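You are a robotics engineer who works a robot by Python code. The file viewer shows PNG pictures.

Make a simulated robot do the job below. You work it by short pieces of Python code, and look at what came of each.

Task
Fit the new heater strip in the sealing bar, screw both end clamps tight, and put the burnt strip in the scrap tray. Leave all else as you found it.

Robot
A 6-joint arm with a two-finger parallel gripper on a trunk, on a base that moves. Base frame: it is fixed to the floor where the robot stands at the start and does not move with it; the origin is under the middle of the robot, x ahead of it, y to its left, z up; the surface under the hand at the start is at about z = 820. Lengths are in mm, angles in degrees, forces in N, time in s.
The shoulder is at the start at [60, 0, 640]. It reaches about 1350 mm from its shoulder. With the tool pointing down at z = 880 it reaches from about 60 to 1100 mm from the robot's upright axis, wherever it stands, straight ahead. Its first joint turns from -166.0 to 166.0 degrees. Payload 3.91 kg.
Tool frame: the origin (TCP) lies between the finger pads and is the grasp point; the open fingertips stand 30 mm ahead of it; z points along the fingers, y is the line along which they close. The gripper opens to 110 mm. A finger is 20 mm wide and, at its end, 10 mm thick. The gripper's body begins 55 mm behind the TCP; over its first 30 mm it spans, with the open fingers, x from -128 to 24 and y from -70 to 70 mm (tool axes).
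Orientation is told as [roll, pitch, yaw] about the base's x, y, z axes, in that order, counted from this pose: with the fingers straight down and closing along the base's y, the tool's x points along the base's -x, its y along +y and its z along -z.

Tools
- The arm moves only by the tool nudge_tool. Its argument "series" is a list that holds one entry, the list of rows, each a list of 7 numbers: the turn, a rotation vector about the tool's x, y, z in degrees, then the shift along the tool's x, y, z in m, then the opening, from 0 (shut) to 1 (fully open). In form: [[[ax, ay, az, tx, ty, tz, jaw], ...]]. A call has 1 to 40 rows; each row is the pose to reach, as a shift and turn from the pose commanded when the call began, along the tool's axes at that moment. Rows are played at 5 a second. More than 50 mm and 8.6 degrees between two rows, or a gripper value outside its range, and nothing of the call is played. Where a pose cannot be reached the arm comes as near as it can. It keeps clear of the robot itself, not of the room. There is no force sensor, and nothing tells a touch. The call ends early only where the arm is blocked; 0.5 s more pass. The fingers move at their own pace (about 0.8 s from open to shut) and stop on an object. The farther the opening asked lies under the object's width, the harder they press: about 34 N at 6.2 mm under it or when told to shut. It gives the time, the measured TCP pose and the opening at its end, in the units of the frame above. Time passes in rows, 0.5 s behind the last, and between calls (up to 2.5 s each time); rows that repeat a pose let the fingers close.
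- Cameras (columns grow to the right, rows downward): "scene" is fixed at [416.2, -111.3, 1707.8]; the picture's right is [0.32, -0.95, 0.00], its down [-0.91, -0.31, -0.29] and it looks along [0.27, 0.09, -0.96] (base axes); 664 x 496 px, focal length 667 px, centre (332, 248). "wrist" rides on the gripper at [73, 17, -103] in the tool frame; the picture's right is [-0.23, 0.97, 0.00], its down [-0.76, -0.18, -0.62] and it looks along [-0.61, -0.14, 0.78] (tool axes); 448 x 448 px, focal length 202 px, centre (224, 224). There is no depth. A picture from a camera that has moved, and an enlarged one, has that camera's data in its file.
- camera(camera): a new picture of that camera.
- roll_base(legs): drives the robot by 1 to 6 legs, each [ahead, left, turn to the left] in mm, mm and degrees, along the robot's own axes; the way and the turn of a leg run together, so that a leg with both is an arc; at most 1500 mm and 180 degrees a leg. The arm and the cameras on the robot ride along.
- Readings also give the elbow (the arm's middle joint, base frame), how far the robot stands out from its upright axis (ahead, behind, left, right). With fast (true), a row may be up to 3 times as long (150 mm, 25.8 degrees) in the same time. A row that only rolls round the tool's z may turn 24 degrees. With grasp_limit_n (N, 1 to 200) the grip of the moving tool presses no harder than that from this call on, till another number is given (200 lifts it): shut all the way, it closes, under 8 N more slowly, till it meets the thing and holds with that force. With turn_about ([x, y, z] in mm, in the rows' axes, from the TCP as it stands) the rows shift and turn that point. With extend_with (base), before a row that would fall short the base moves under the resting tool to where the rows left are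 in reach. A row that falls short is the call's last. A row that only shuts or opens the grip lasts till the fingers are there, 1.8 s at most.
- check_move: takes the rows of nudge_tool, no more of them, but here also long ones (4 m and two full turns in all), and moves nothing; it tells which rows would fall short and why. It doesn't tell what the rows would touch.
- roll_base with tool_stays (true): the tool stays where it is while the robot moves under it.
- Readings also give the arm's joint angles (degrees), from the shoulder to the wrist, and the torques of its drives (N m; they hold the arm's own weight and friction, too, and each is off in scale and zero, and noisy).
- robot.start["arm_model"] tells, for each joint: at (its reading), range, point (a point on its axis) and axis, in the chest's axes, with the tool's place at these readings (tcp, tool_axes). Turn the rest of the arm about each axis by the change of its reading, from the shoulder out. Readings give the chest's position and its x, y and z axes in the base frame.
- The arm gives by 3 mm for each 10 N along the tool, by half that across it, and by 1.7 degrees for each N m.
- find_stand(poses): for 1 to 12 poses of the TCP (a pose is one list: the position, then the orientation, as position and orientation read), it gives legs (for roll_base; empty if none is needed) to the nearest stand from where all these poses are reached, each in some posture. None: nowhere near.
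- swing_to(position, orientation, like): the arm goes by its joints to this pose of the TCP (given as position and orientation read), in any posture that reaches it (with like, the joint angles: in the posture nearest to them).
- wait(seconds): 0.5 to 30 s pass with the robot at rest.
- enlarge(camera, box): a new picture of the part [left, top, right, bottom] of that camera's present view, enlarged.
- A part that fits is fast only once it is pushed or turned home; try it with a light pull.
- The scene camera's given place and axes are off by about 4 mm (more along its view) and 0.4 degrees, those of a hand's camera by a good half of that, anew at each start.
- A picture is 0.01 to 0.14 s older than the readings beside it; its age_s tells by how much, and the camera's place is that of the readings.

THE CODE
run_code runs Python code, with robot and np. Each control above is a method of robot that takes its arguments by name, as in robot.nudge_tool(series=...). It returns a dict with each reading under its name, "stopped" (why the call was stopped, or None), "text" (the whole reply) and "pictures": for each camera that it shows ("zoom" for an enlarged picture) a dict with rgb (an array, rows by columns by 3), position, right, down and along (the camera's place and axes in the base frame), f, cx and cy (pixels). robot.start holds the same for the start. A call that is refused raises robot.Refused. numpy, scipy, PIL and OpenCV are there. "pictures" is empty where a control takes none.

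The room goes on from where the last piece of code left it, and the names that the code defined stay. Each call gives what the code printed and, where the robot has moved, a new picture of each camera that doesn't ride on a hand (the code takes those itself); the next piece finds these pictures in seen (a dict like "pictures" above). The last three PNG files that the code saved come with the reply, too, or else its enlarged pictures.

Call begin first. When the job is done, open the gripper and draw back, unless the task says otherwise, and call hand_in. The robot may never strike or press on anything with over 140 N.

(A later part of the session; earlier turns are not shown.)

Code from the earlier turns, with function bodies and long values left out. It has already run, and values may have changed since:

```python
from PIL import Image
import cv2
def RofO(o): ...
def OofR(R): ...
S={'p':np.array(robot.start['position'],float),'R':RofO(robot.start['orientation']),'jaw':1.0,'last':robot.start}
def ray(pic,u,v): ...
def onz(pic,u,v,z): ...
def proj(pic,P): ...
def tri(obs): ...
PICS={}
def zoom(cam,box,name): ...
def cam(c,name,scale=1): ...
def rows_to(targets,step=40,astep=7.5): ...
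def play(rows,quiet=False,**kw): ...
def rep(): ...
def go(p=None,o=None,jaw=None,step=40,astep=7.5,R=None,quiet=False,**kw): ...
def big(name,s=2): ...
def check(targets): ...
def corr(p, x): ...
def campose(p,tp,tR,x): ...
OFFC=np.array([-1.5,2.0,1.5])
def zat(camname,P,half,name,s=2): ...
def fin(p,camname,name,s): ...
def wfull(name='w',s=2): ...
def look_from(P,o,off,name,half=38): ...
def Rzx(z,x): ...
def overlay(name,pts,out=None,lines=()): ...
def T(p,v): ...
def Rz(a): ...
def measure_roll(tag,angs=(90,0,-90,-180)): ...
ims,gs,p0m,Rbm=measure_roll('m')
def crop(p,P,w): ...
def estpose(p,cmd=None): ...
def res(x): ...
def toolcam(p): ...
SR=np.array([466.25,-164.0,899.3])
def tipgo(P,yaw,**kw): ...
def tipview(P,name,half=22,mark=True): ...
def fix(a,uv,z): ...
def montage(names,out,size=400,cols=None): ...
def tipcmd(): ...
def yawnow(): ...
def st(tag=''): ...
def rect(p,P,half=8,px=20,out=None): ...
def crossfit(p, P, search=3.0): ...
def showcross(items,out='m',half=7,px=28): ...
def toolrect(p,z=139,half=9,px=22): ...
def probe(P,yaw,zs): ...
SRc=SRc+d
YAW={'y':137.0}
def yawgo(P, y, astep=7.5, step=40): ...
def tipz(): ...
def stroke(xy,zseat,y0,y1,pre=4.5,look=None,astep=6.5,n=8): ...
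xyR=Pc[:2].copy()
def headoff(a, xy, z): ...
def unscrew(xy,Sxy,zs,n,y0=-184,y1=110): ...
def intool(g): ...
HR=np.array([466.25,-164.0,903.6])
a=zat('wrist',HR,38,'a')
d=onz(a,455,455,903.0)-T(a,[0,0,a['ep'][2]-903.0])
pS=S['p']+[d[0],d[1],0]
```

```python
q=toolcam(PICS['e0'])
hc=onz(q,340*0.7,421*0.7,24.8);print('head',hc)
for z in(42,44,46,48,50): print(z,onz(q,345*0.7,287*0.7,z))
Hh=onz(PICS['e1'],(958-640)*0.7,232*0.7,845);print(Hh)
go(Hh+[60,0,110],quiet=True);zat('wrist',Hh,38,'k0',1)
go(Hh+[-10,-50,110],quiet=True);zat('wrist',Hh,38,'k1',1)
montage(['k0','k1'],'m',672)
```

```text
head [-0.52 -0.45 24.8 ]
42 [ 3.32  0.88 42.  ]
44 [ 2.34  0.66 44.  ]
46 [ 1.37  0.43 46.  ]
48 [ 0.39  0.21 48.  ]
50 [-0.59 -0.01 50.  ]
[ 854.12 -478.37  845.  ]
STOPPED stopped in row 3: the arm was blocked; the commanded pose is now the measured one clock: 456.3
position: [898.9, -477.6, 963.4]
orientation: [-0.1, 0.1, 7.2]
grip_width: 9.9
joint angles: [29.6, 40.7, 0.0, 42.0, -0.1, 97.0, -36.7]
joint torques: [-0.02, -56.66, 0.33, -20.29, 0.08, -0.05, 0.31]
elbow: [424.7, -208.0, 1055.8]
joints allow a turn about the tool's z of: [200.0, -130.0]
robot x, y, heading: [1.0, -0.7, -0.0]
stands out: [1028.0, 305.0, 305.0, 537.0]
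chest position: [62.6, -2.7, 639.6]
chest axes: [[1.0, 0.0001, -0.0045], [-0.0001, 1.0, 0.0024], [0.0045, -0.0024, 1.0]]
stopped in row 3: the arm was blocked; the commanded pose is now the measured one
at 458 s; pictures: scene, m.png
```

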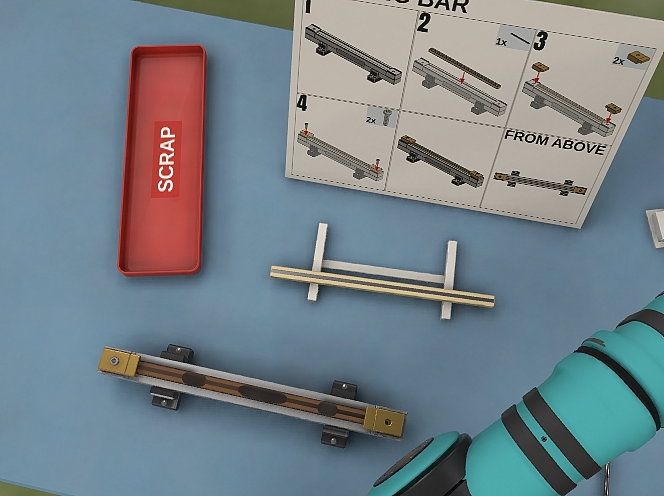

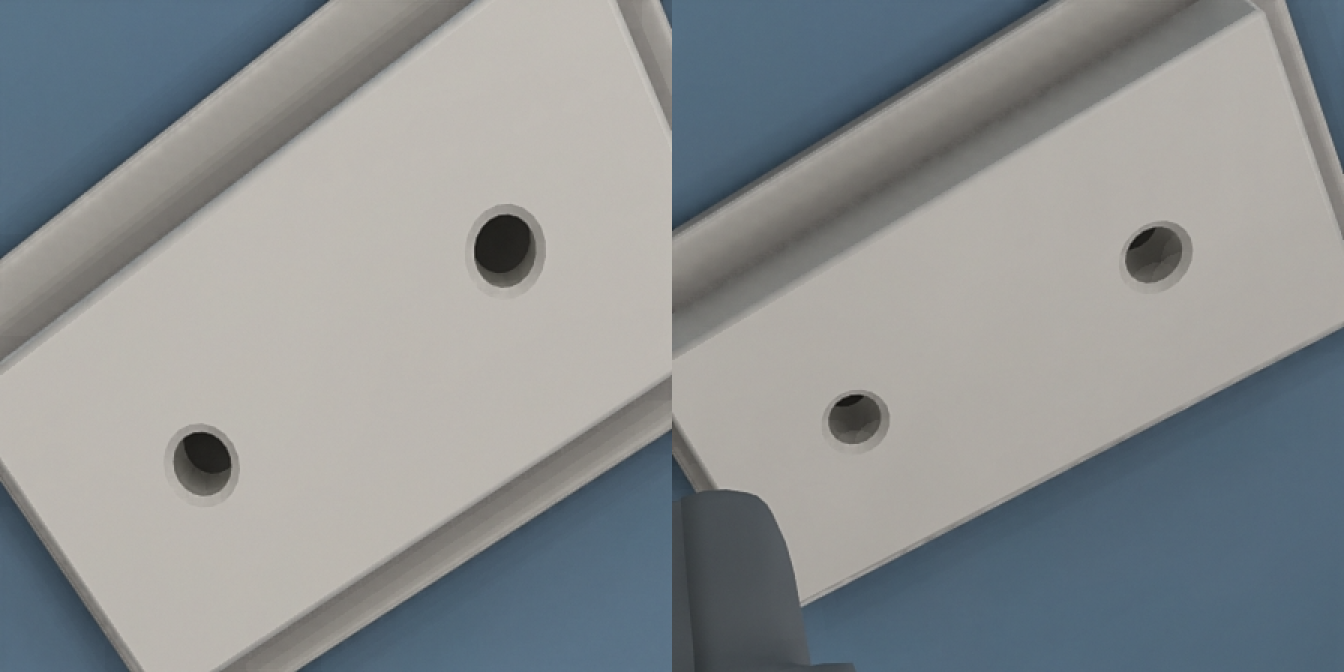

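```python
def q2of(p,R=None):
    R=S['R'] if R is None else R
    W=np.array(p)-205*R[:,2]-[60,0,640];D=np.linalg.norm(W)
    return 90-np.degrees(np.arcsin(W[2]/D))-np.degrees(np.arccos((594.6**2+D*D-549**2)/(2*594.6*D)))-4.6
rep();print(q2of(S['p']))
k0,k1=PICS['k0'],PICS['k1']
HA=tri([(k0,202/1.5,464/1.5),(k1,(856-672)/1.5,421/1.5)]);HB=tri([(k0,506/1.5,251/1.5),(k1,(1156-672)/1.5,257/1.5)]);print(HA,HB)
HA,HB=HA[0],HB[0]
print(q2of(HA+[0,0,30]),q2of(HB+[0,0,30]))
print(np.linalg.norm(onz(k0,165/1.5,464/1.5,HA[2])-onz(k0,240/1.5,464/1.5,HA[2])))
```

```text
t 457.5 pos [844.4, -527.7, 953.0] ori [0.0, 0.2, 7.2] w 9.9 err [ 0.28  0.67 -2.  ] aerr [ 0.09  0.11 -0.  ] q [34.0, 37.2, 0.0, 49.2, -0.1, 93.3, -41.0]
38.04482294796591
(array([ 865.71, -497.03,  838.05]), [array([ 0.8, -1.1]), array([-0.8,  0.9])]) (array([ 848.54, -460.83,  838.06]), [array([ 1.2, -1.6]), array([-1.3,  1.2])])
37.393344565129276 33.33799138410121
8.634682471770919
at 458 s; pictures: none, as the robot has not moved
```

```python
ST=np.array([-0.3,-0.1,48.8])
def axisview(P,V,name,half=22):
    a=zat('wrist',P,half,name,1)
    tp=T(a,V);hit=tp+a['eR'][:,2]*(P[2]-tp[2])/a['eR'][2,2]
    a=dict(a);a['rgb']=cv2.resize(a['rgb'],None,fx=1.5,fy=1.5,interpolation=cv2.INTER_CUBIC);a['f']*=1.5;a['cx']*=1.5;a['cy']*=1.5;a['hit']=hit;PICS[name]=a
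    overlay(name,[hit,tp]);print('tip',tp,'hit px',proj(a,hit));return a
R7=RofO([0,0,7])
go(HA+[0,0,30]-R7@ST,R=R7,step=20)
go(HA+[0,0,8]-R7@ST,step=8)
a=axisview(HA,ST,'a')
```

```text
t 458.7 pos [865.3, -494.1, 915.1] ori [0.0, 0.2, 7.2] w 9.9 err [-0.1   2.87 -1.75] aerr [-0.02  0.2   0.2 ] q [31.6, 36.6, 0.0, 54.3, -0.1, 88.9, -38.7]
t 459.8 pos [864.6, -495.1, 892.3] ori [0.0, 0.2, 7.2] w 9.9 err [-0.8   1.87 -2.55] aerr [-0.02  0.2   0.2 ] q [31.6, 36.5, 0.0, 56.8, -0.1, 86.5, -38.6]
tip [ 864.68 -494.86  842.94] hit px [393.82 317.34]
at 460 s; pictures: scene, a.png
```

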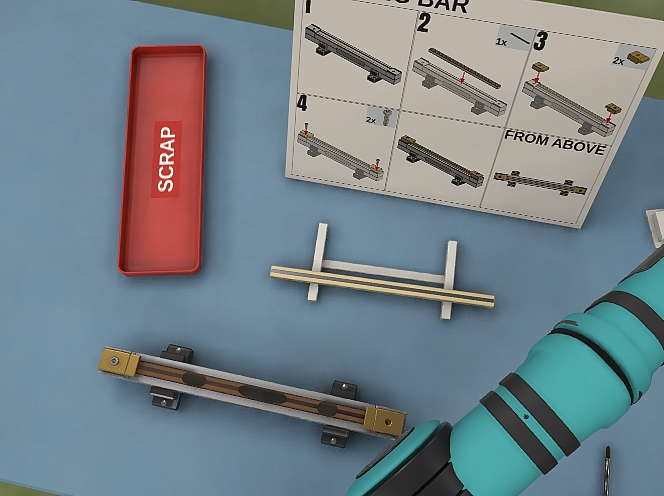

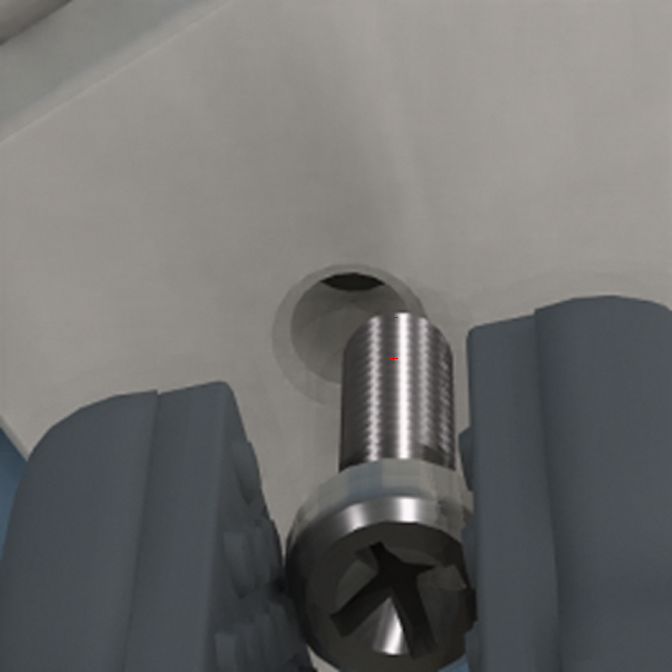

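```python
ST=np.array([-0.3,0.1,48.8])
def fix2(a,uv,z,V):
    tp=T(a,V);hit=tp+a['eR'][:,2]*(z-tp[2])/a['eR'][2,2]
    d=onz(a,*uv,z)-hit;print('shift',d);return d
d=fix2(PICS['a'],(350,335),HA[2],ST)
go(S['p']+d+[0,0,-3.5],step=3)
a=axisview(HA,ST,'a')
```

```text
shift [ 0.83 -2.71  0.  ]
t 460.6 pos [864.7, -497.8, 887.3] ori [0.0, 0.2, 7.2] w 9.9 err [-1.53  1.88 -4.05] aerr [-0.02  0.2   0.2 ] q [31.7, 36.8, 0.0, 56.7, -0.1, 86.4, -38.8]
tip [ 865.43 -497.38  838.83] hit px [336.36 366.13]
at 461 s; pictures: scene, a.png
```

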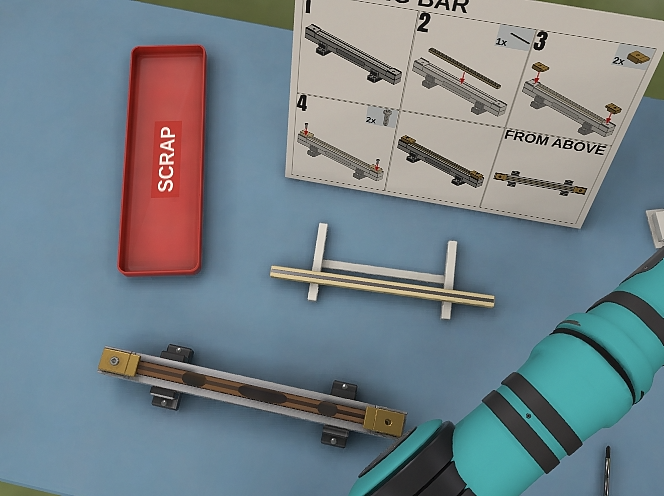

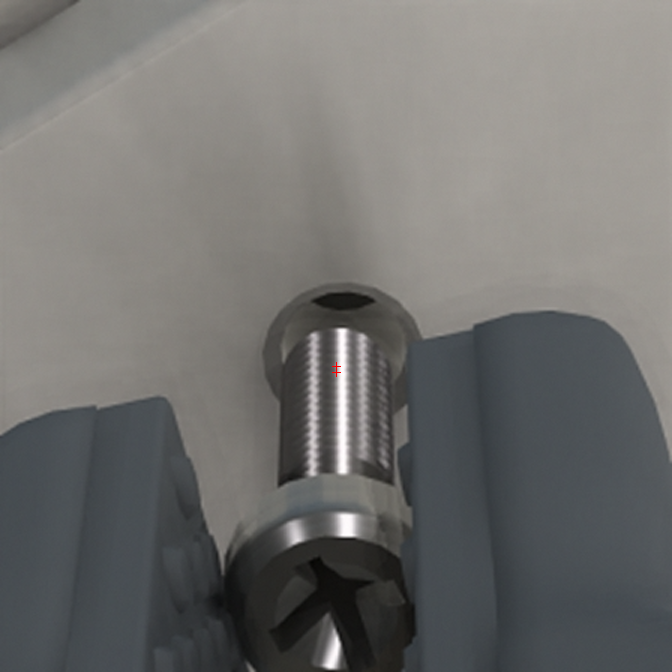

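```python
d=fix2(PICS['a'],(342,356),HA[2],ST)
pH=S['p']+d
for i,dz_ in enumerate((3,6,9)):
    go(pH-[0,0,dz_],step=1.5);print(S['last']['joint torques'])
    zat('wrist',HA+[0,0,5],26,f'e{i}',1)
montage(['e0','e1','e2'],'m',400)
```

```text
shift [-0.56  0.36  0.  ]
t 461.6 pos [865.7, -498.2, 885.8] ori [0.0, 0.2, 7.2] w 9.9 err [ 0.03  1.12 -2.55] aerr [-0.02  0.2   0.2 ] q [31.7, 36.8, 0.0, 56.9, -0.1, 86.1, -38.8]
[1.7, -60.88, -0.24, -20.85, 0.11, -0.27, 0.17]
t 462.3 pos [865.8, -498.2, 882.8] ori [0.0, 0.2, 7.2] w 9.9 err [ 0.13  1.12 -2.55] aerr [-0.02  0.2   0.2 ] q [31.7, 36.9, 0.0, 57.1, -0.1, 85.9, -38.8]
[0.77, -60.42, 0.15, -21.06, 0.01, -0.2, 0.29]
t 463.1 pos [866.1, -498.6, 880.3] ori [0.0, 0.2, 7.2] w 9.9 err [ 0.43  0.72 -2.05] aerr [-0.02  0.2   0.2 ] q [31.7, 36.9, 0.0, 57.5, -0.1, 85.5, -38.8]
[1.61, -61.09, 0.55, -21.22, 0.07, -0.16, 0.18]
at 463 s; pictures: scene, m.png
```

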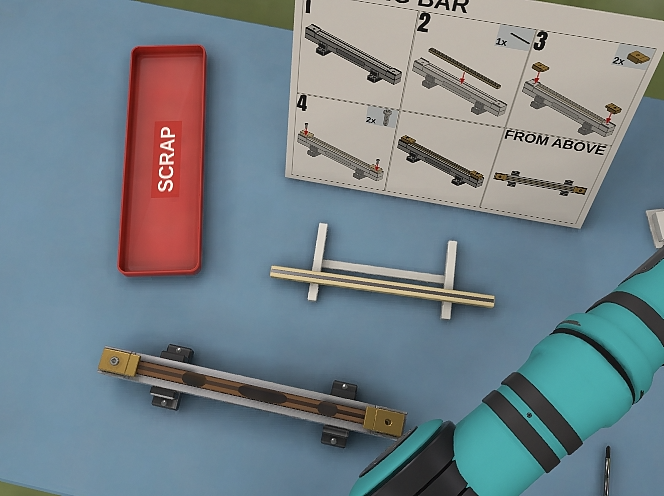

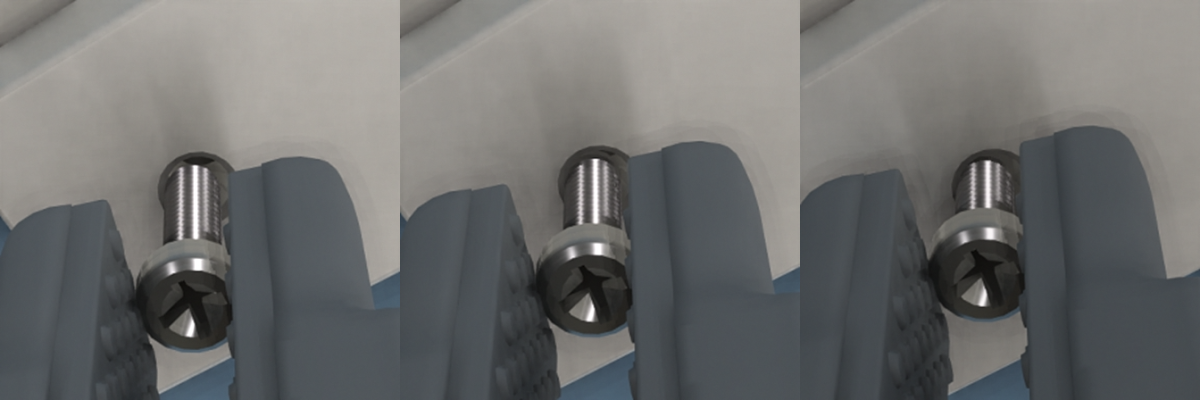

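```python
for dz_ in (11,13):
    go(pH-[0,0,dz_],step=1.5);print(S['last']['joint torques'])
    if S['last']['joint torques'][3]>-19.8: break
pHA=S['p'].copy()
go(jaw=0.2)
zat('wrist',HA+[0,0,5],26,'e0',1)
go(S['p']+[0,0,40],step=8)
zat('wrist',HA+[0,0,5],26,'e1',1)
go([760,-480,930],quiet=True)
zat('wrist',HA+[0,0,5],26,'e2',1)
montage(['e0','e1','e2'],'m',448)
```

```text
t 463.8 pos [866.3, -498.8, 878.4] ori [0.0, 0.2, 7.2] w 9.9 err [ 0.63  0.52 -1.95] aerr [-0.02  0.2   0.2 ] q [31.7, 36.9, 0.0, 57.6, -0.1, 85.3, -38.8]
[0.79, -60.5, 0.08, -20.91, -0.05, -0.29, 0.21]
t 464.4 pos [866.4, -500.0, 876.7] ori [0.0, 0.2, 7.2] w 9.9 err [ 0.73 -0.68 -1.65] aerr [-0.02  0.2   0.2 ] q [31.7, 36.9, 0.0, 57.8, -0.1, 85.1, -38.8]
[1.38, -61.28, -0.01, -20.29, 0.11, -0.16, 0.21]
t 465.1 pos [866.0, -498.0, 877.3] ori [0.0, 0.2, 7.2] w 21.9 err [ 0.33  1.32 -1.05] aerr [-0.02  0.2   0.2 ] q [31.7, 36.9, 0.0, 57.9, -0.1, 85.1, -38.8]
t 466.7 pos [867.0, -498.5, 915.0] ori [0.1, 0.3, 7.2] w 21.9 err [ 1.33  0.82 -3.35] aerr [0.06 0.31 0.2 ] q [31.8, 37.1, 0.0, 53.4, -0.1, 89.4, -38.8]
at 468 s; pictures: scene, m.png
```

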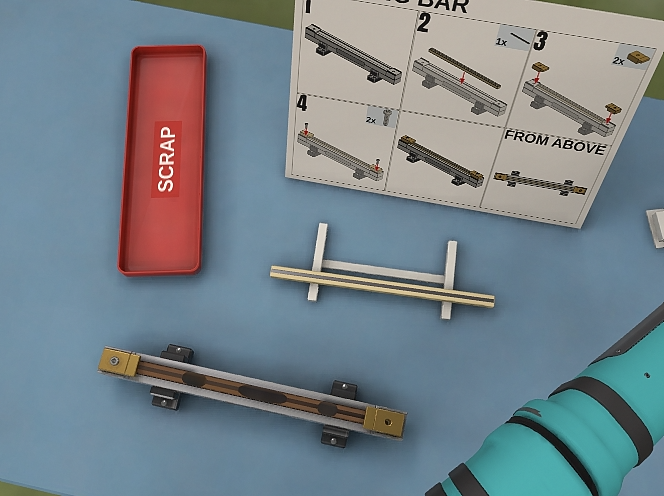

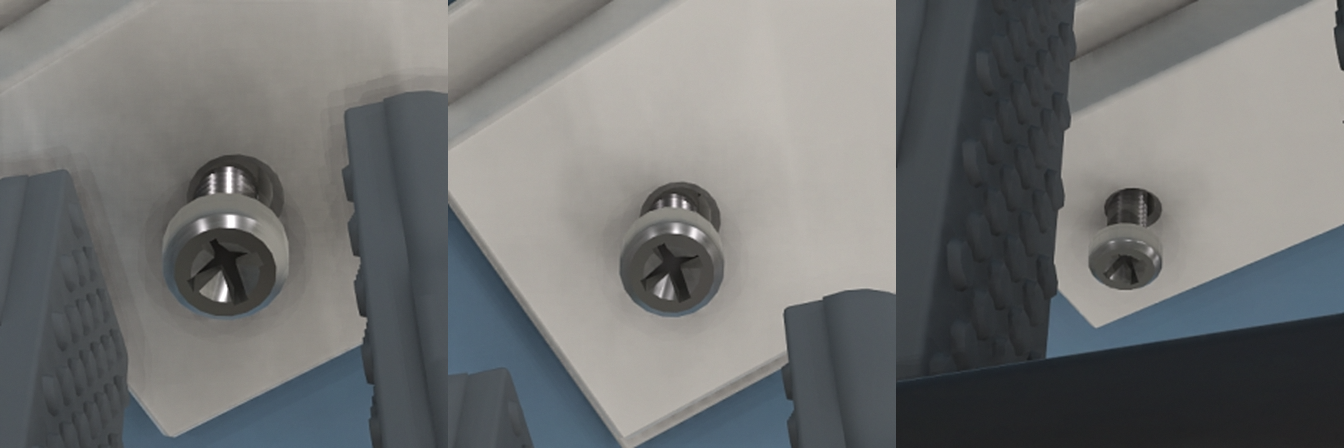

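```python
go([600,-400,1000],[0,0,7],jaw=1,quiet=True)
sL=zoom('scene',[88,335,168,395],'sL')
PL=onz(robot.start['pictures']['scene'],115,360.5,899.3);print(PL)
errs=[]
go([470,0,1010],quiet=True)
for n,o in[('l1',[0,0,7]),('l2',[0,0,97]),('l3',[0,-45,7])]:
    look_from(PL,o,[15,5,85],n,30);errs.append(PICS[n]['ep']-S['p'])
print(np.mean(errs,0))
montage(['l1','l2','l3'],'m',448)
```

```text
[429.63 169.44 899.3 ]
t 475.3 pos [446.8, 165.3, 983.3] ori [-0.1, 0.2, 7.2] w 109.9 err [ 1.67 -1.01 -1.  ] aerr [-0.12  0.19  0.2 ] q [-23.2, -16.8, 0.0, 114.8, -0.1, 82.2, 16.2]
t 478.3 pos [434.0, 186.0, 983.1] ori [0.0, 0.3, 97.0] w 109.9 err [ 1.24  1.06 -1.2 ] aerr [-0.3  -0.04  0.  ] q [-26.7, -17.3, 0.0, 115.3, -0.2, 82.0, -70.2]
t 481.6 pos [381.8, 159.1, 969.0] ori [0.0, -45.0, 6.8] w 109.9 err [ 0.69  0.65 -1.01] aerr [ 0.  -0.  -0.2] q [-38.8, -37.1, 0.0, 134.6, -31.0, 46.6, 46.3]
[ 1.45  0.49 -0.69]
at 482 s; pictures: scene, sL.png, m.png
```

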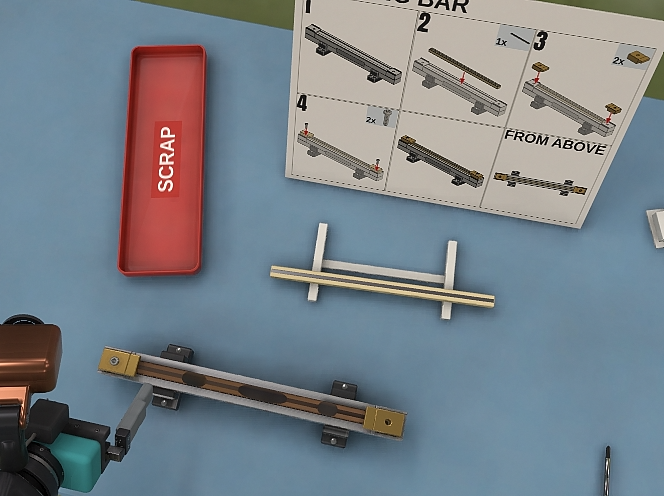

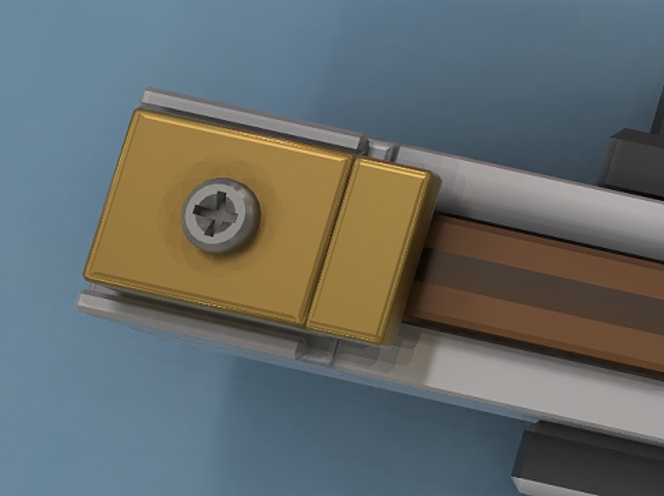

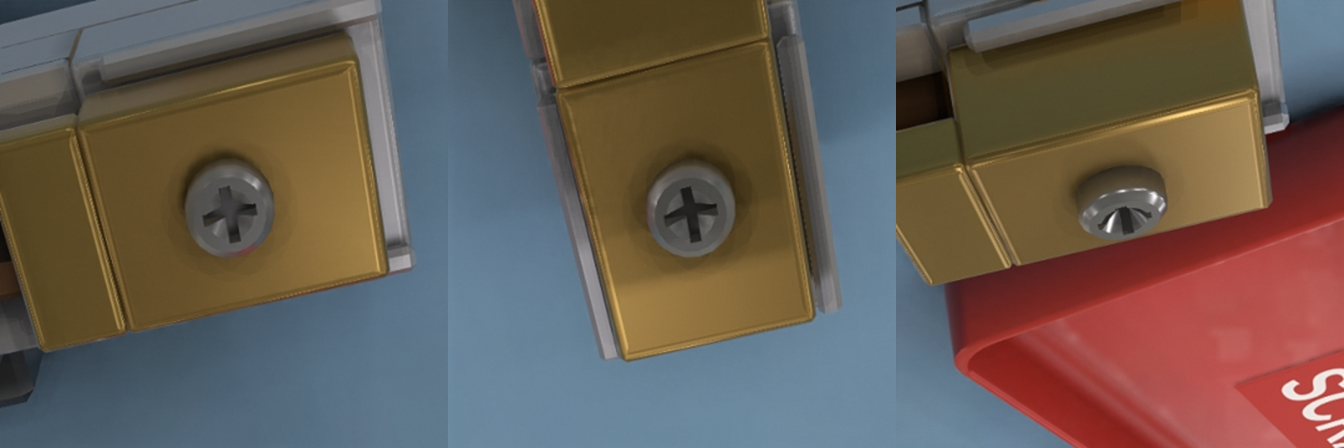

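```python
SL=tri([(PICS['l1'],460,428),(PICS['l2'],486,428),(PICS['l3'],458,436)]);print(SL);SL=SL[0]
print(np.linalg.norm((SL-SR)[:2]),np.degrees(np.arctan2(*(SL-SR)[1::-1])))
go(S['p']+[30,0,50],quiet=True);go([440,-100,1030],[0,0,7],quiet=True)
go([440,-455,965],quiet=True);errs=[]
d1=zat('wrist',[425,-455,835],112,'d1',2);errs.append(d1['ep']-S['p'])
go([440,-430,965],[0,0,97],quiet=True)
d2=zat('wrist',[430,-455,835],112,'d2',2);errs.append(d2['ep']-S['p']);print(errs)
```

```text
(array([427.61, 168.89, 898.13]), [array([-10.5,   7.1]), array([ 3.5, 10.5]), array([ 0.5, -5.9])])
335.1274409550694 96.62003584160242
[array([1.49, 0.85, 0.54]), array([ 0.44,  0.46, -1.04])]
at 491 s; pictures: scene, d1.png, d2.png
```

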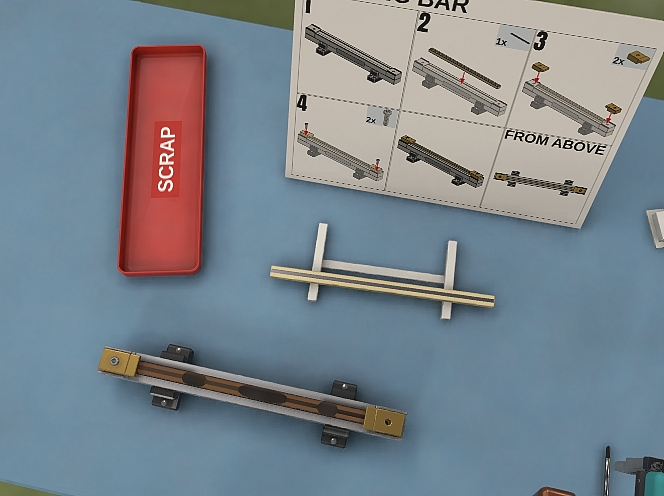

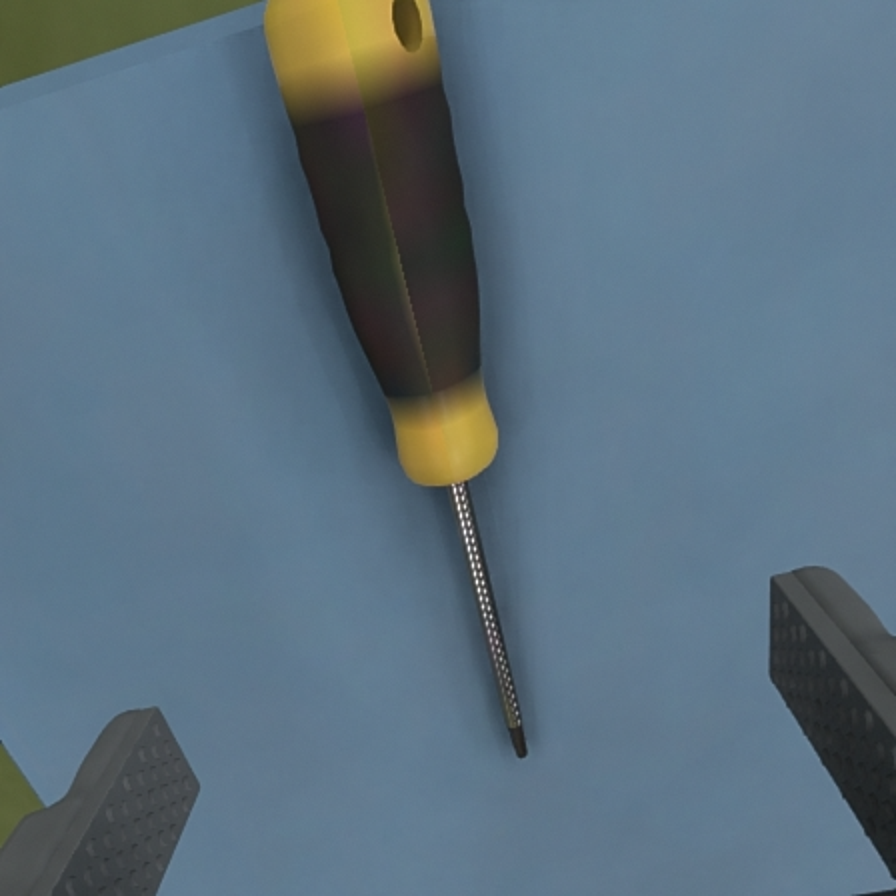

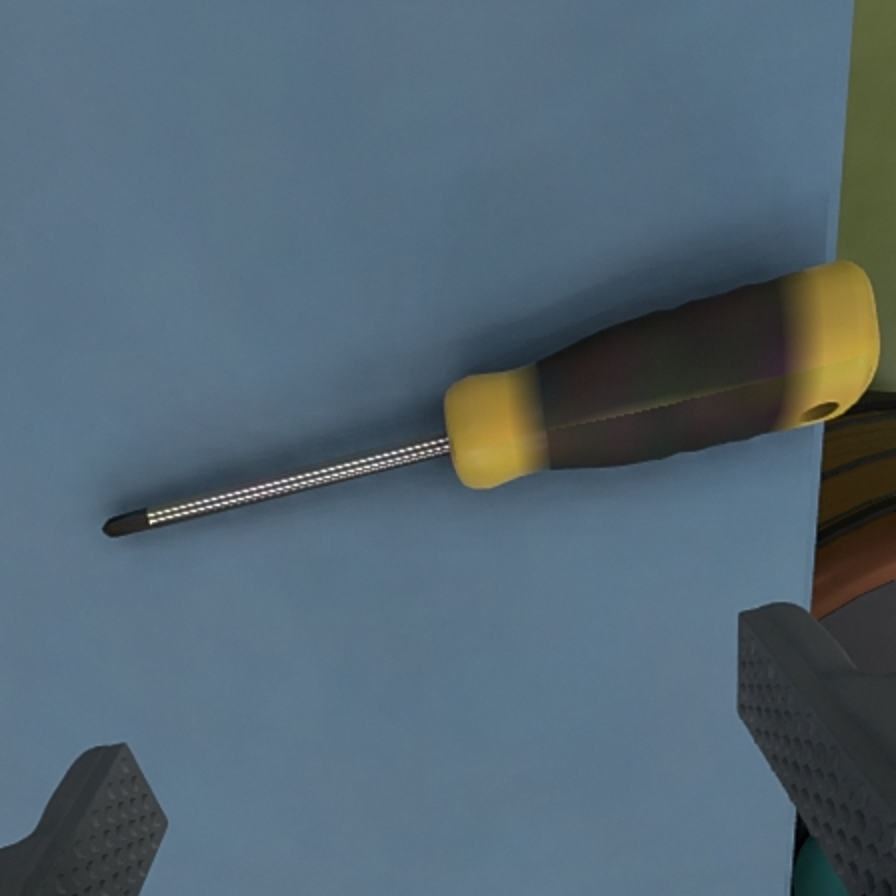

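```python
OFFC=np.array([1.0,0.6,-0.6])
tp_=tri([(d1,523,757),(d2,103,529)]);jn_=tri([(d1,456,470),(d2,450,446)]);bl_=tri([(d1,515,727),(d2,148,517)]);print(tp_,jn_,bl_)
print('butt',onz(d2,877,330,838),'hole',tri([(d1,408,23),(d2,820,411)]))
axd=tp_[0]-jn_[0];axd/=np.linalg.norm(axd);bt=tp_[0]-206.5*axd;print(axd,bt)
yw=np.degrees(np.arctan2(axd[1],axd[0]));print(yw)
Gp=bt+50*axd;Gp[2]=852
go([*Gp[:2],930],[0,0,yw],jaw=0.5,quiet=True)
go(Gp-OFFC,step=15)
go(jaw=0,grasp_limit_n=10)
w=wfull('w',1)
```

```text
(array([ 535.7 , -440.77,  820.94]), [array([-2. , -1.7]), array([-1.5,  3. ])]) (array([ 431.52, -454.12,  828.05]), [array([-0.5, -0.4]), array([-0.4,  0.6])]) (array([ 520.59, -443.14,  823.58]), [array([-2.5, -2.1]), array([-1.8,  3.7])])
butt [ 328.06 -470.54  838.  ] hole (array([ 341.48, -454.96,  844.26]), [array([-4.4, -4.1]), array([-3.5,  3.8])])
[ 0.99  0.13 -0.07] [ 331.34 -466.96  834.87]
7.303147498653216
t 496.8 pos [379.9, -459.5, 852.0] ori [0.0, 0.2, 7.1] w 56.4 err [ 0.07  1.72 -0.6 ] aerr [-0.03  0.2  -0.2 ] q [55.1, -0.8, 0.0, 114.2, 0.0, 66.7, -62.4]
t 498.6 pos [380.1, -459.7, 852.5] ori [-0.1, 0.3, 7.2] w 33.5 err [ 0.27  1.52 -0.1 ] aerr [-0.14  0.28 -0.1 ] q [55.1, -0.8, 0.0, 114.1, -0.2, 66.8, -62.3]
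at 499 s; pictures: scene, w.png
```

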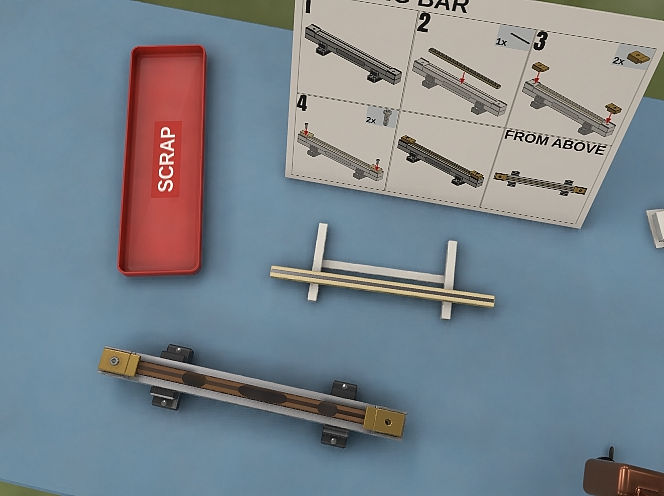

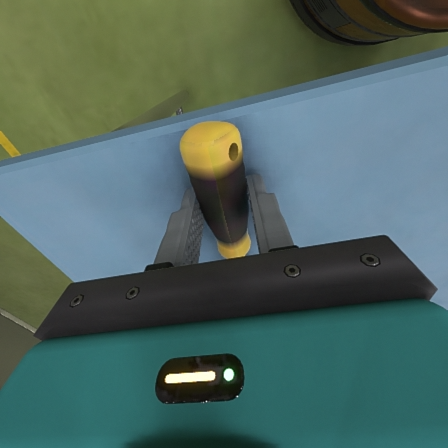

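```python
dh=np.array([axd[0],axd[1],0]);dh/=np.linalg.norm(dh)
p0=S['p'].copy()
go(p0+[0,0,3],step=3,quiet=True);go(p0+[0,0,3]-17*dh,step=7,quiet=True);go(p0-17*dh+[0,0,0.2],step=3,quiet=True)
for j in(0.34,0.5): go(jaw=j,quiet=True)
go(S['p']+[0,0,50],step=12,quiet=True)
def driver_views():
    go([400,-458,965],[0,0,7],quiet=True)
    d1=zat('wrist',[400,-458,835],125,'d1',2)
    go([420,-435,965],[0,0,97],quiet=True)
    d2=zat('wrist',[410,-458,835],125,'d2',2);return d1,d2
d1,d2=driver_views()
```

```text
at 508 s; pictures: scene, d1.png, d2.png
```

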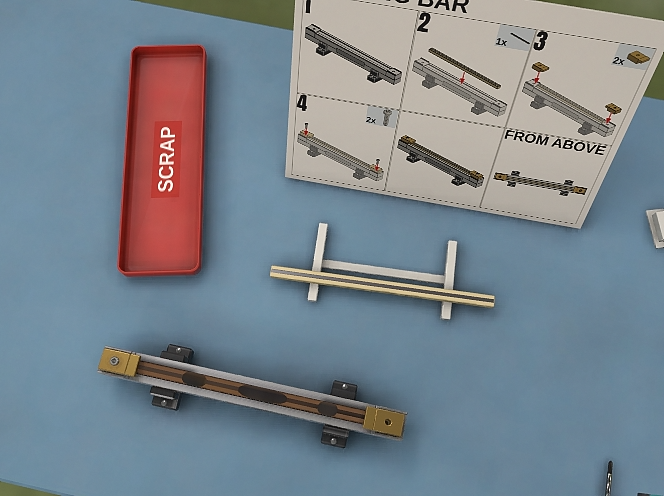

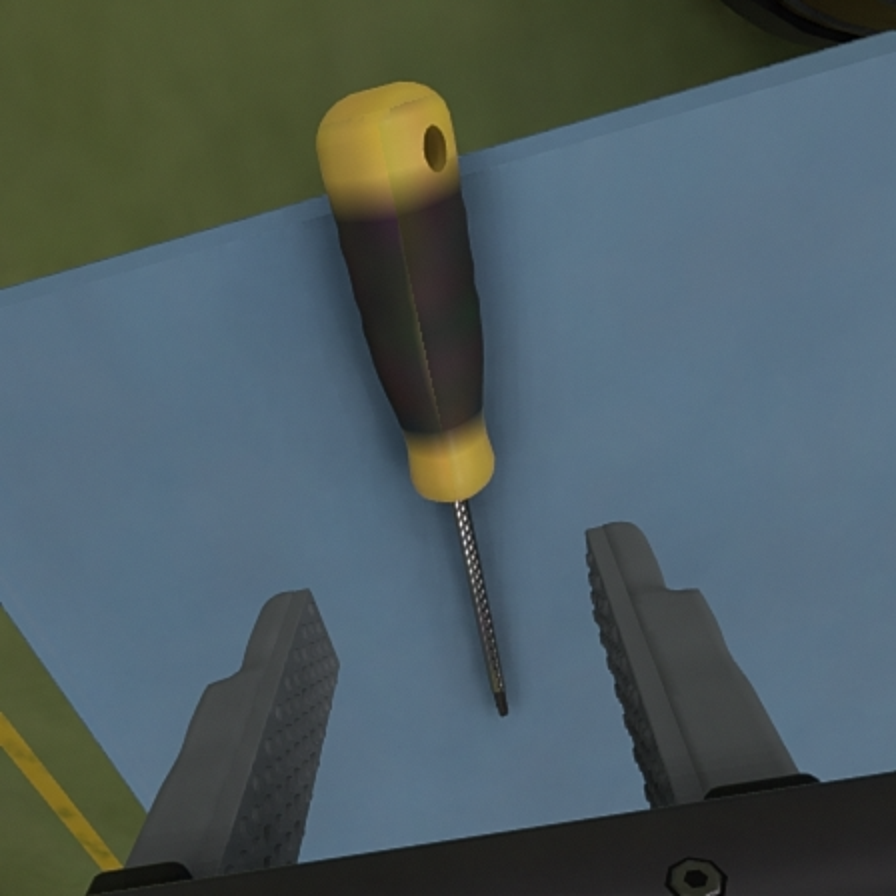

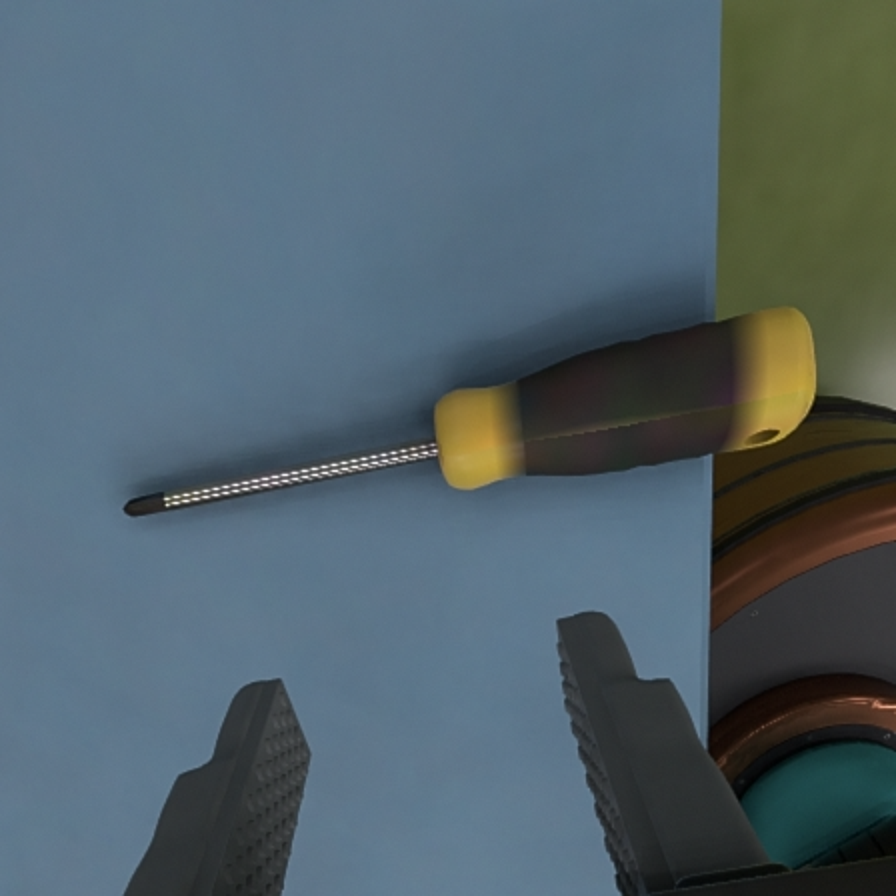

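```python
def drvfit(t1,t2,j1,j2):
    a,b=onz(d1,*t1,824.3),onz(d2,*t2,824.3);c,d=onz(d1,*j1,830.5),onz(d2,*j2,830.5);print(a,b,c,d,tri([(d1,*t1),(d2,*t2)])[0],tri([(d1,*j1),(d2,*j2)])[0])
    tip=(a+b)/2;j=(c+d)/2;ax=(tip-j)/np.linalg.norm(tip-j);return tip,ax
tip,dd=drvfit((504,716),(124,509),(458,485),(438,450));butt=tip-206*dd;print(tip,dd,butt)
def approach_driver(butt,dd,depth):
    Rh=Rzx(dd,[0,0,1]);GH=butt+depth*dd-OFFC
    go([420,-420,1020],quiet=True)
    y=yawnow()
    if y>20: go(None,[0,0,7],quiet=True)
    go(None,[0,0,-83],quiet=True);go(None,[0,0,-173],quiet=True)
    go(None,R=Rh,jaw=0.5,quiet=True)
    go(GH-95*dd+[0,0,180],quiet=True);go(GH-95*dd+[0,0,15],step=25,quiet=True);go(GH-95*dd,step=8,quiet=True)
    go(GH-15*dd,step=12)
    return GH
GH=approach_driver(butt,dd,52)
b=zat('wrist',butt+90*dd,80,'b')
overlay('b',[T(b,[0,0,z]) for z in(169,155,65,0)])
```

```text
[ 518.43 -448.2   824.3 ] [ 516.24 -447.81  824.3 ] [ 413.48 -456.96  830.5 ] [ 413.57 -455.66  830.5 ] [ 514.73 -448.51  828.47] [ 413.25 -456.47  832.02]
[ 517.33 -448.    824.3 ] [ 1.    0.08 -0.06] [ 312.35 -464.4   836.54]
t 527.2 pos [347.7, -460.7, 833.3] ori [-1.0, 86.3, -176.5] w 54.7 err [-0.47  1.36 -1.64] aerr [ 0.04  0.3  -0.08] q [80.1, 3.8, 0.0, 134.8, 91.6, 83.8, 41.4]
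at 527 s; pictures: scene, b.png
```

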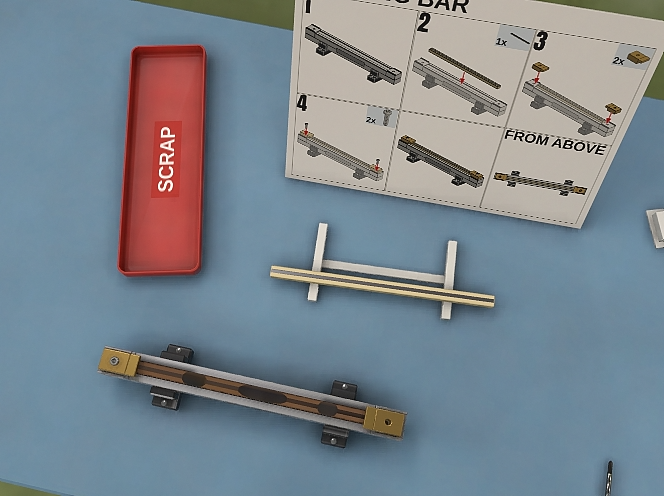

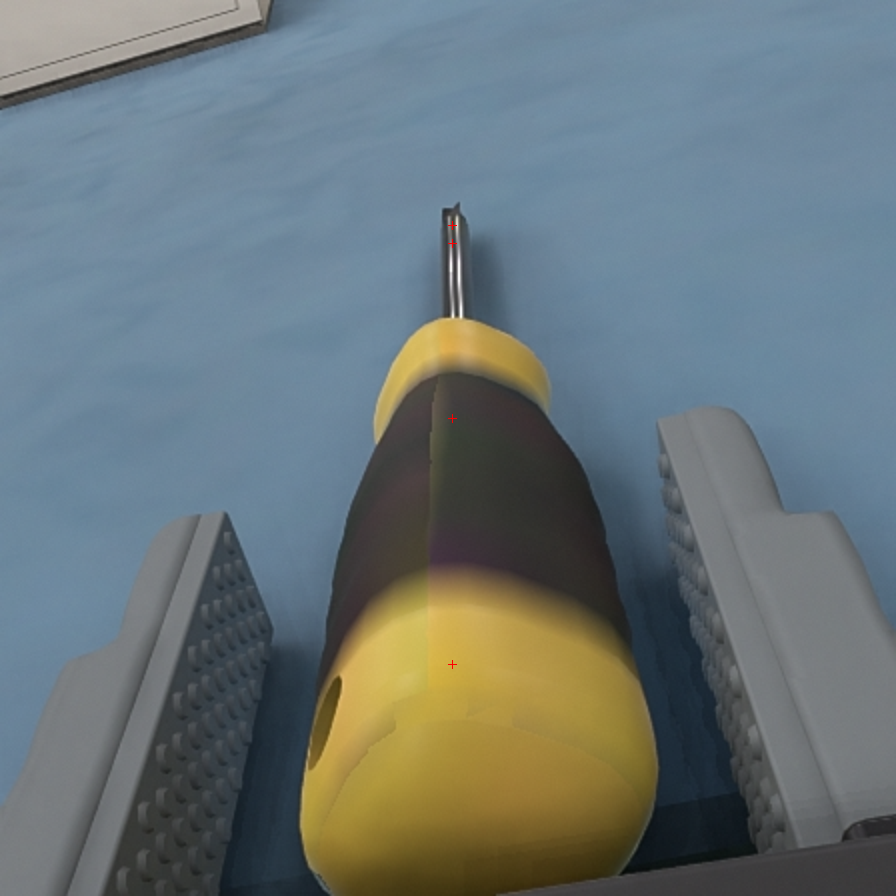

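```python
b2=zat('wrist',T(b,[3,0,120]),30,'b2')
overlay('b2',[T(b2,[0,0,z]) for z in(169,155,100)]+[T(b2,[3,0,155])])
print(tri([(b,455,225),(d1,500,692),(d2,164,499)]),tri([(b,326,722),(d1,434,148),(d2,763,437)]))
print(b['ep'],b2['ep'],S['p'])
```

```text
(array([ 501.55, -449.89,  828.34]), [array([-2.1,  0.1]), array([-2.3, -1.5]), array([-1.6,  1.9])]) (array([ 324.81, -453.62,  848.83]), [array([-5.1,  0.1]), array([-1. , -0.5]), array([-0.8, -0.9])])
[ 348.11 -460.89  834.  ] [ 348.11 -460.89  834.  ] [ 348.17 -462.06  834.94]
at 527 s; pictures: b2.png
```

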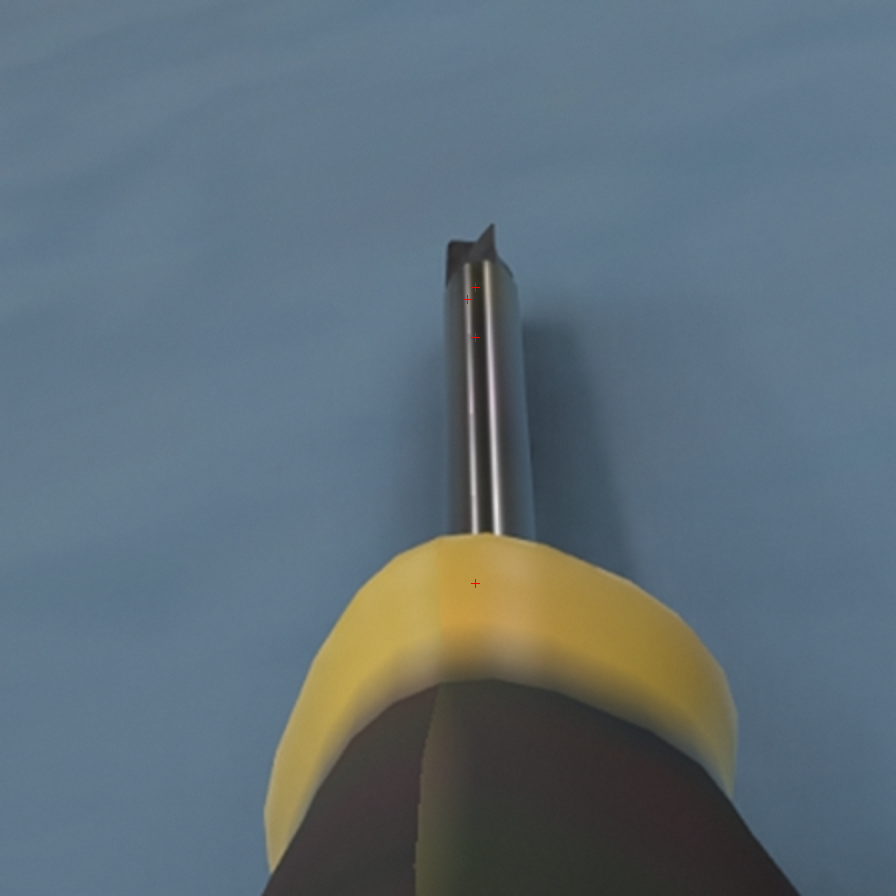

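```python
go(S['p']+[0,0,3.0]+Rzx(dd,[0,0,1])[:,1]*0.8,step=3,quiet=True)
go(S['p']+14.5*dd,step=5)
go(jaw=0,grasp_limit_n=10,quiet=True)
go(jaw=0,grasp_limit_n=200)
PARK=(S['p'].copy(),S['R'].copy())
go(S['p']+[0,0,20],step=7,quiet=True)
go(S['p']+[0,0,200],step=30,quiet=True)
go([500,-250,1050],R=Rbm,step=30)
def measure_driver():
    ims,gs,p0m,Rb_=measure_roll('m',(0,-90,-180))
    import glob,os
    for f_ in glob.glob('m*.png'): os.remove(f_)
    Image.fromarray(np.hstack([crop(PICS[f'm{a}'],p0m+Rb_@[0,0,108],120) for a in(0,-90,-180)]+[crop(PICS[f'mt{a}'],p0m+Rb_@[0,0,148],120) for a in(0,-90,-180)])).save('m.png')
    return gs
gs=measure_driver()
def fitaxis(gs):
    # shaft/tip silhouettes against the blue table, triangulated in the tool frame
    obsT=[];obsS=[]
    for g in gs:
        im=g['rgb'].astype(float);bl=(im[...,2]-im[...,0])
        u0,v0=proj(g,g['cp']+g['cR']@[0,0,150]).astype(int)
        dark=(im.sum(-1)<170)
        sub=dark[max(v0-50,0):v0+30,u0-35:u0+35];ys,xs=np.nonzero(sub);top=ys.min()
        m=(ys>top+18)&(ys<top+24);cu=xs[m].mean()+u0-35+.5+(21*0.14)
        obsT.append((intool(g),cu,top+max(v0-50,0)))
    return tri(obsT)
print(fitaxis(gs))
```

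```text
t 529.0 pos [362.2, -458.8, 835.3] ori [-1.1, 86.4, -176.6] w 54.7 err [-0.46  2.9  -1.78] aerr [ 0.05  0.2  -0.08] q [78.4, 3.8, 0.0, 134.5, 92.9, 82.6, 41.6]
t 531.5 pos [363.3, -459.9, 835.7] ori [-3.5, 86.4, -179.0] w 33.2 err [ 0.64  1.8  -1.38] aerr [ 0.2   0.2  -0.08] q [78.5, 3.8, 0.0, 134.5, 92.9, 82.6, 41.8]
t 537.4 pos [500.0, -246.3, 1047.9] ori [16.3, 89.8, -157.3] w 33.2 err [ 0.   3.7 -2.1] aerr [-0.08  0.18 -0.35] q [48.9, -20.8, 0.0, 132.6, 104.2, 58.1, 64.1]
(array([  0.06,   3.96, 156.07]), [array([-0.3,  2.7]), array([-0.1, -4.1]), array([1.3, 0.9])])
at 545 s; pictures: scene, m.png
```

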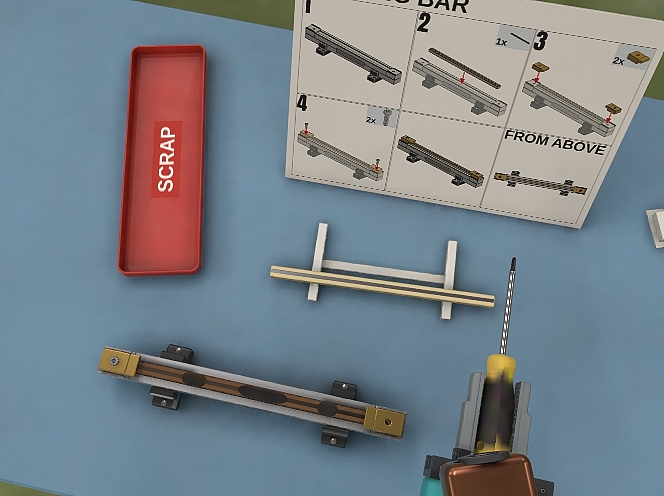

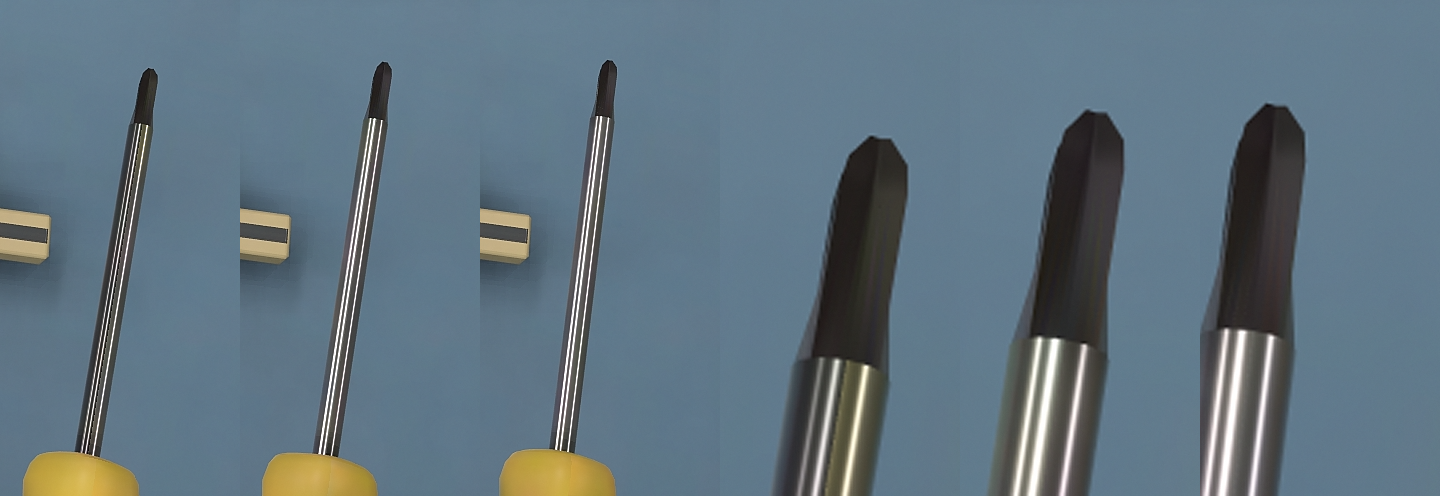

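```python
TIP=np.array([0,3.5,155.5])
go([480,-220,1130],step=30,quiet=True)
go([470,-160,1120],[0,0,7],astep=6,quiet=True);YAW['y']=7
ub=(SL-SR)*[1,1,0];ub/=np.linalg.norm(ub);nb=np.array([ub[1],-ub[0],0])
Pt=SL-11*ub
yawgo([Pt[0],Pt[1],960],7,step=30);yawgo([Pt[0],Pt[1],906],7,step=12)
def tiprect(names,z,c=(0,0),out='m'):
    ims=[]
    for n in names:
        q=toolcam(PICS[n]);im=rect(q,[c[0],c[1],z],9,22)[:,::-1]
        im=np.clip(im*1.4,0,255).astype(np.uint8).copy();k=im.shape[0]//2
        cv2.circle(im,(k,k),66,(0,255,0),1,cv2.LINE_AA);cv2.putText(im,n,(5,20),0,0.7,(255,255,255),2);ims.append(im)
        import os
        if os.path.exists(n+'.png'): os.remove(n+'.png')
    Image.fromarray(np.hstack(ims)).save(out+'.png')
tipview([Pt[0],Pt[1],895],'e0')
probe(Pt,7,[900,898,896,895,894,893,892,891,890,889,888])
tipview([Pt[0],Pt[1],895],'e1')
tiprect(['e0','e1'],141.5,TIP[:2])
```

```text
e0 tip [427.87 159.98 905.76] hit px [374.69 339.44] tq [1.15, -5.88, 0.55, -20.72, 0.02, -0.2, 0.19]
[[900.   898.   896.   895.   894.   893.   892.   891.   890.   889.   888.  ]
 [899.6  898.2  896.7  896.6  895.5  895.   895.   895.   895.   895.   895.  ]
 [ -6.11  -6.61  -6.19  -6.21  -6.11  -5.09  -4.58  -3.27  -1.75  -0.82   0.04]
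 [-20.31 -20.88 -20.93 -20.98 -20.87 -19.64 -18.06 -16.73 -14.62 -13.79 -12.83]]
e1 tip [429.67 158.61 894.82] hit px [345.63 363.97] tq [1.32, 0.04, -0.15, -12.83, 0.09, -0.2, 0.19]
at 560 s; pictures: scene, m.png
```

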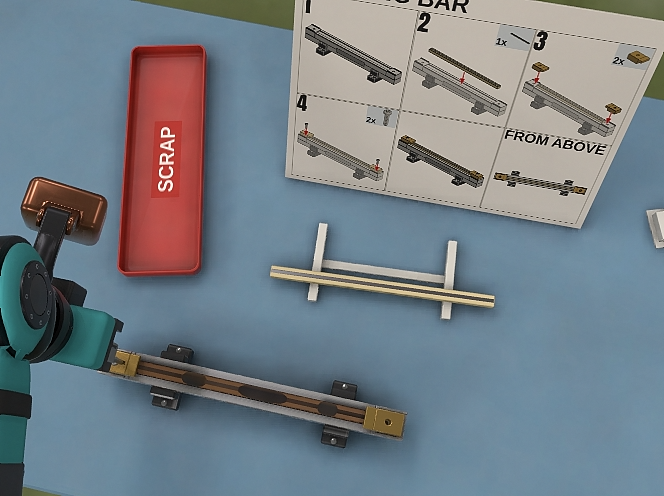

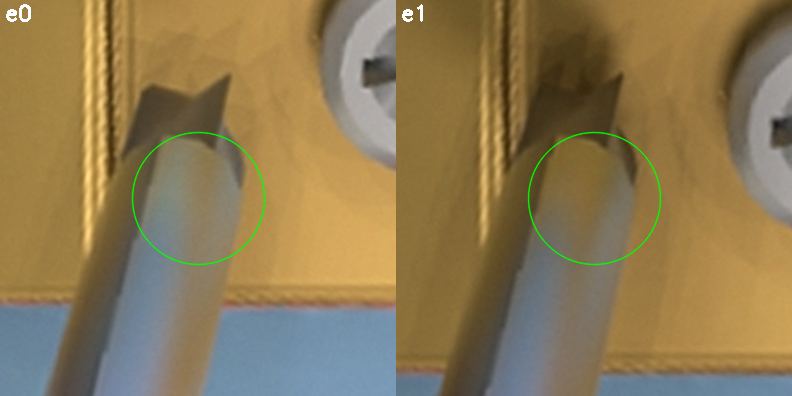

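```python
TIP=np.array([-0.2,2.85,155.7]);SL[2]=898.7
yawgo([Pt[0],Pt[1],910],7,step=4)
yawgo(SL+[0,0,12],-138,astep=8);yawgo(SL+[0,0,5],-138,step=4)
a=tipview(SL,'a',half=14);print(crossfit(a,SL),a['hit']);rep()
```

```text
a tip [427.92 171.12 903.77] hit px [338.56 307.05] tq [0.67, -6.11, -0.1, -20.42, 0.0, -0.03, 0.29]
[428.54 170.27 898.7 ] [427.91 171.13 898.7 ]
t 567.5 pos [426.0, 172.9, 1059.5] ori [-0.3, -0.1, -137.8] w 33.4 err [ 1.14  2.36 -0.5 ] aerr [0.16 0.28 0.2 ] q [-25.2, -18.4, 0.0, 108.1, 0.1, 90.3, 163.1]
at 568 s; pictures: scene, a.png
```

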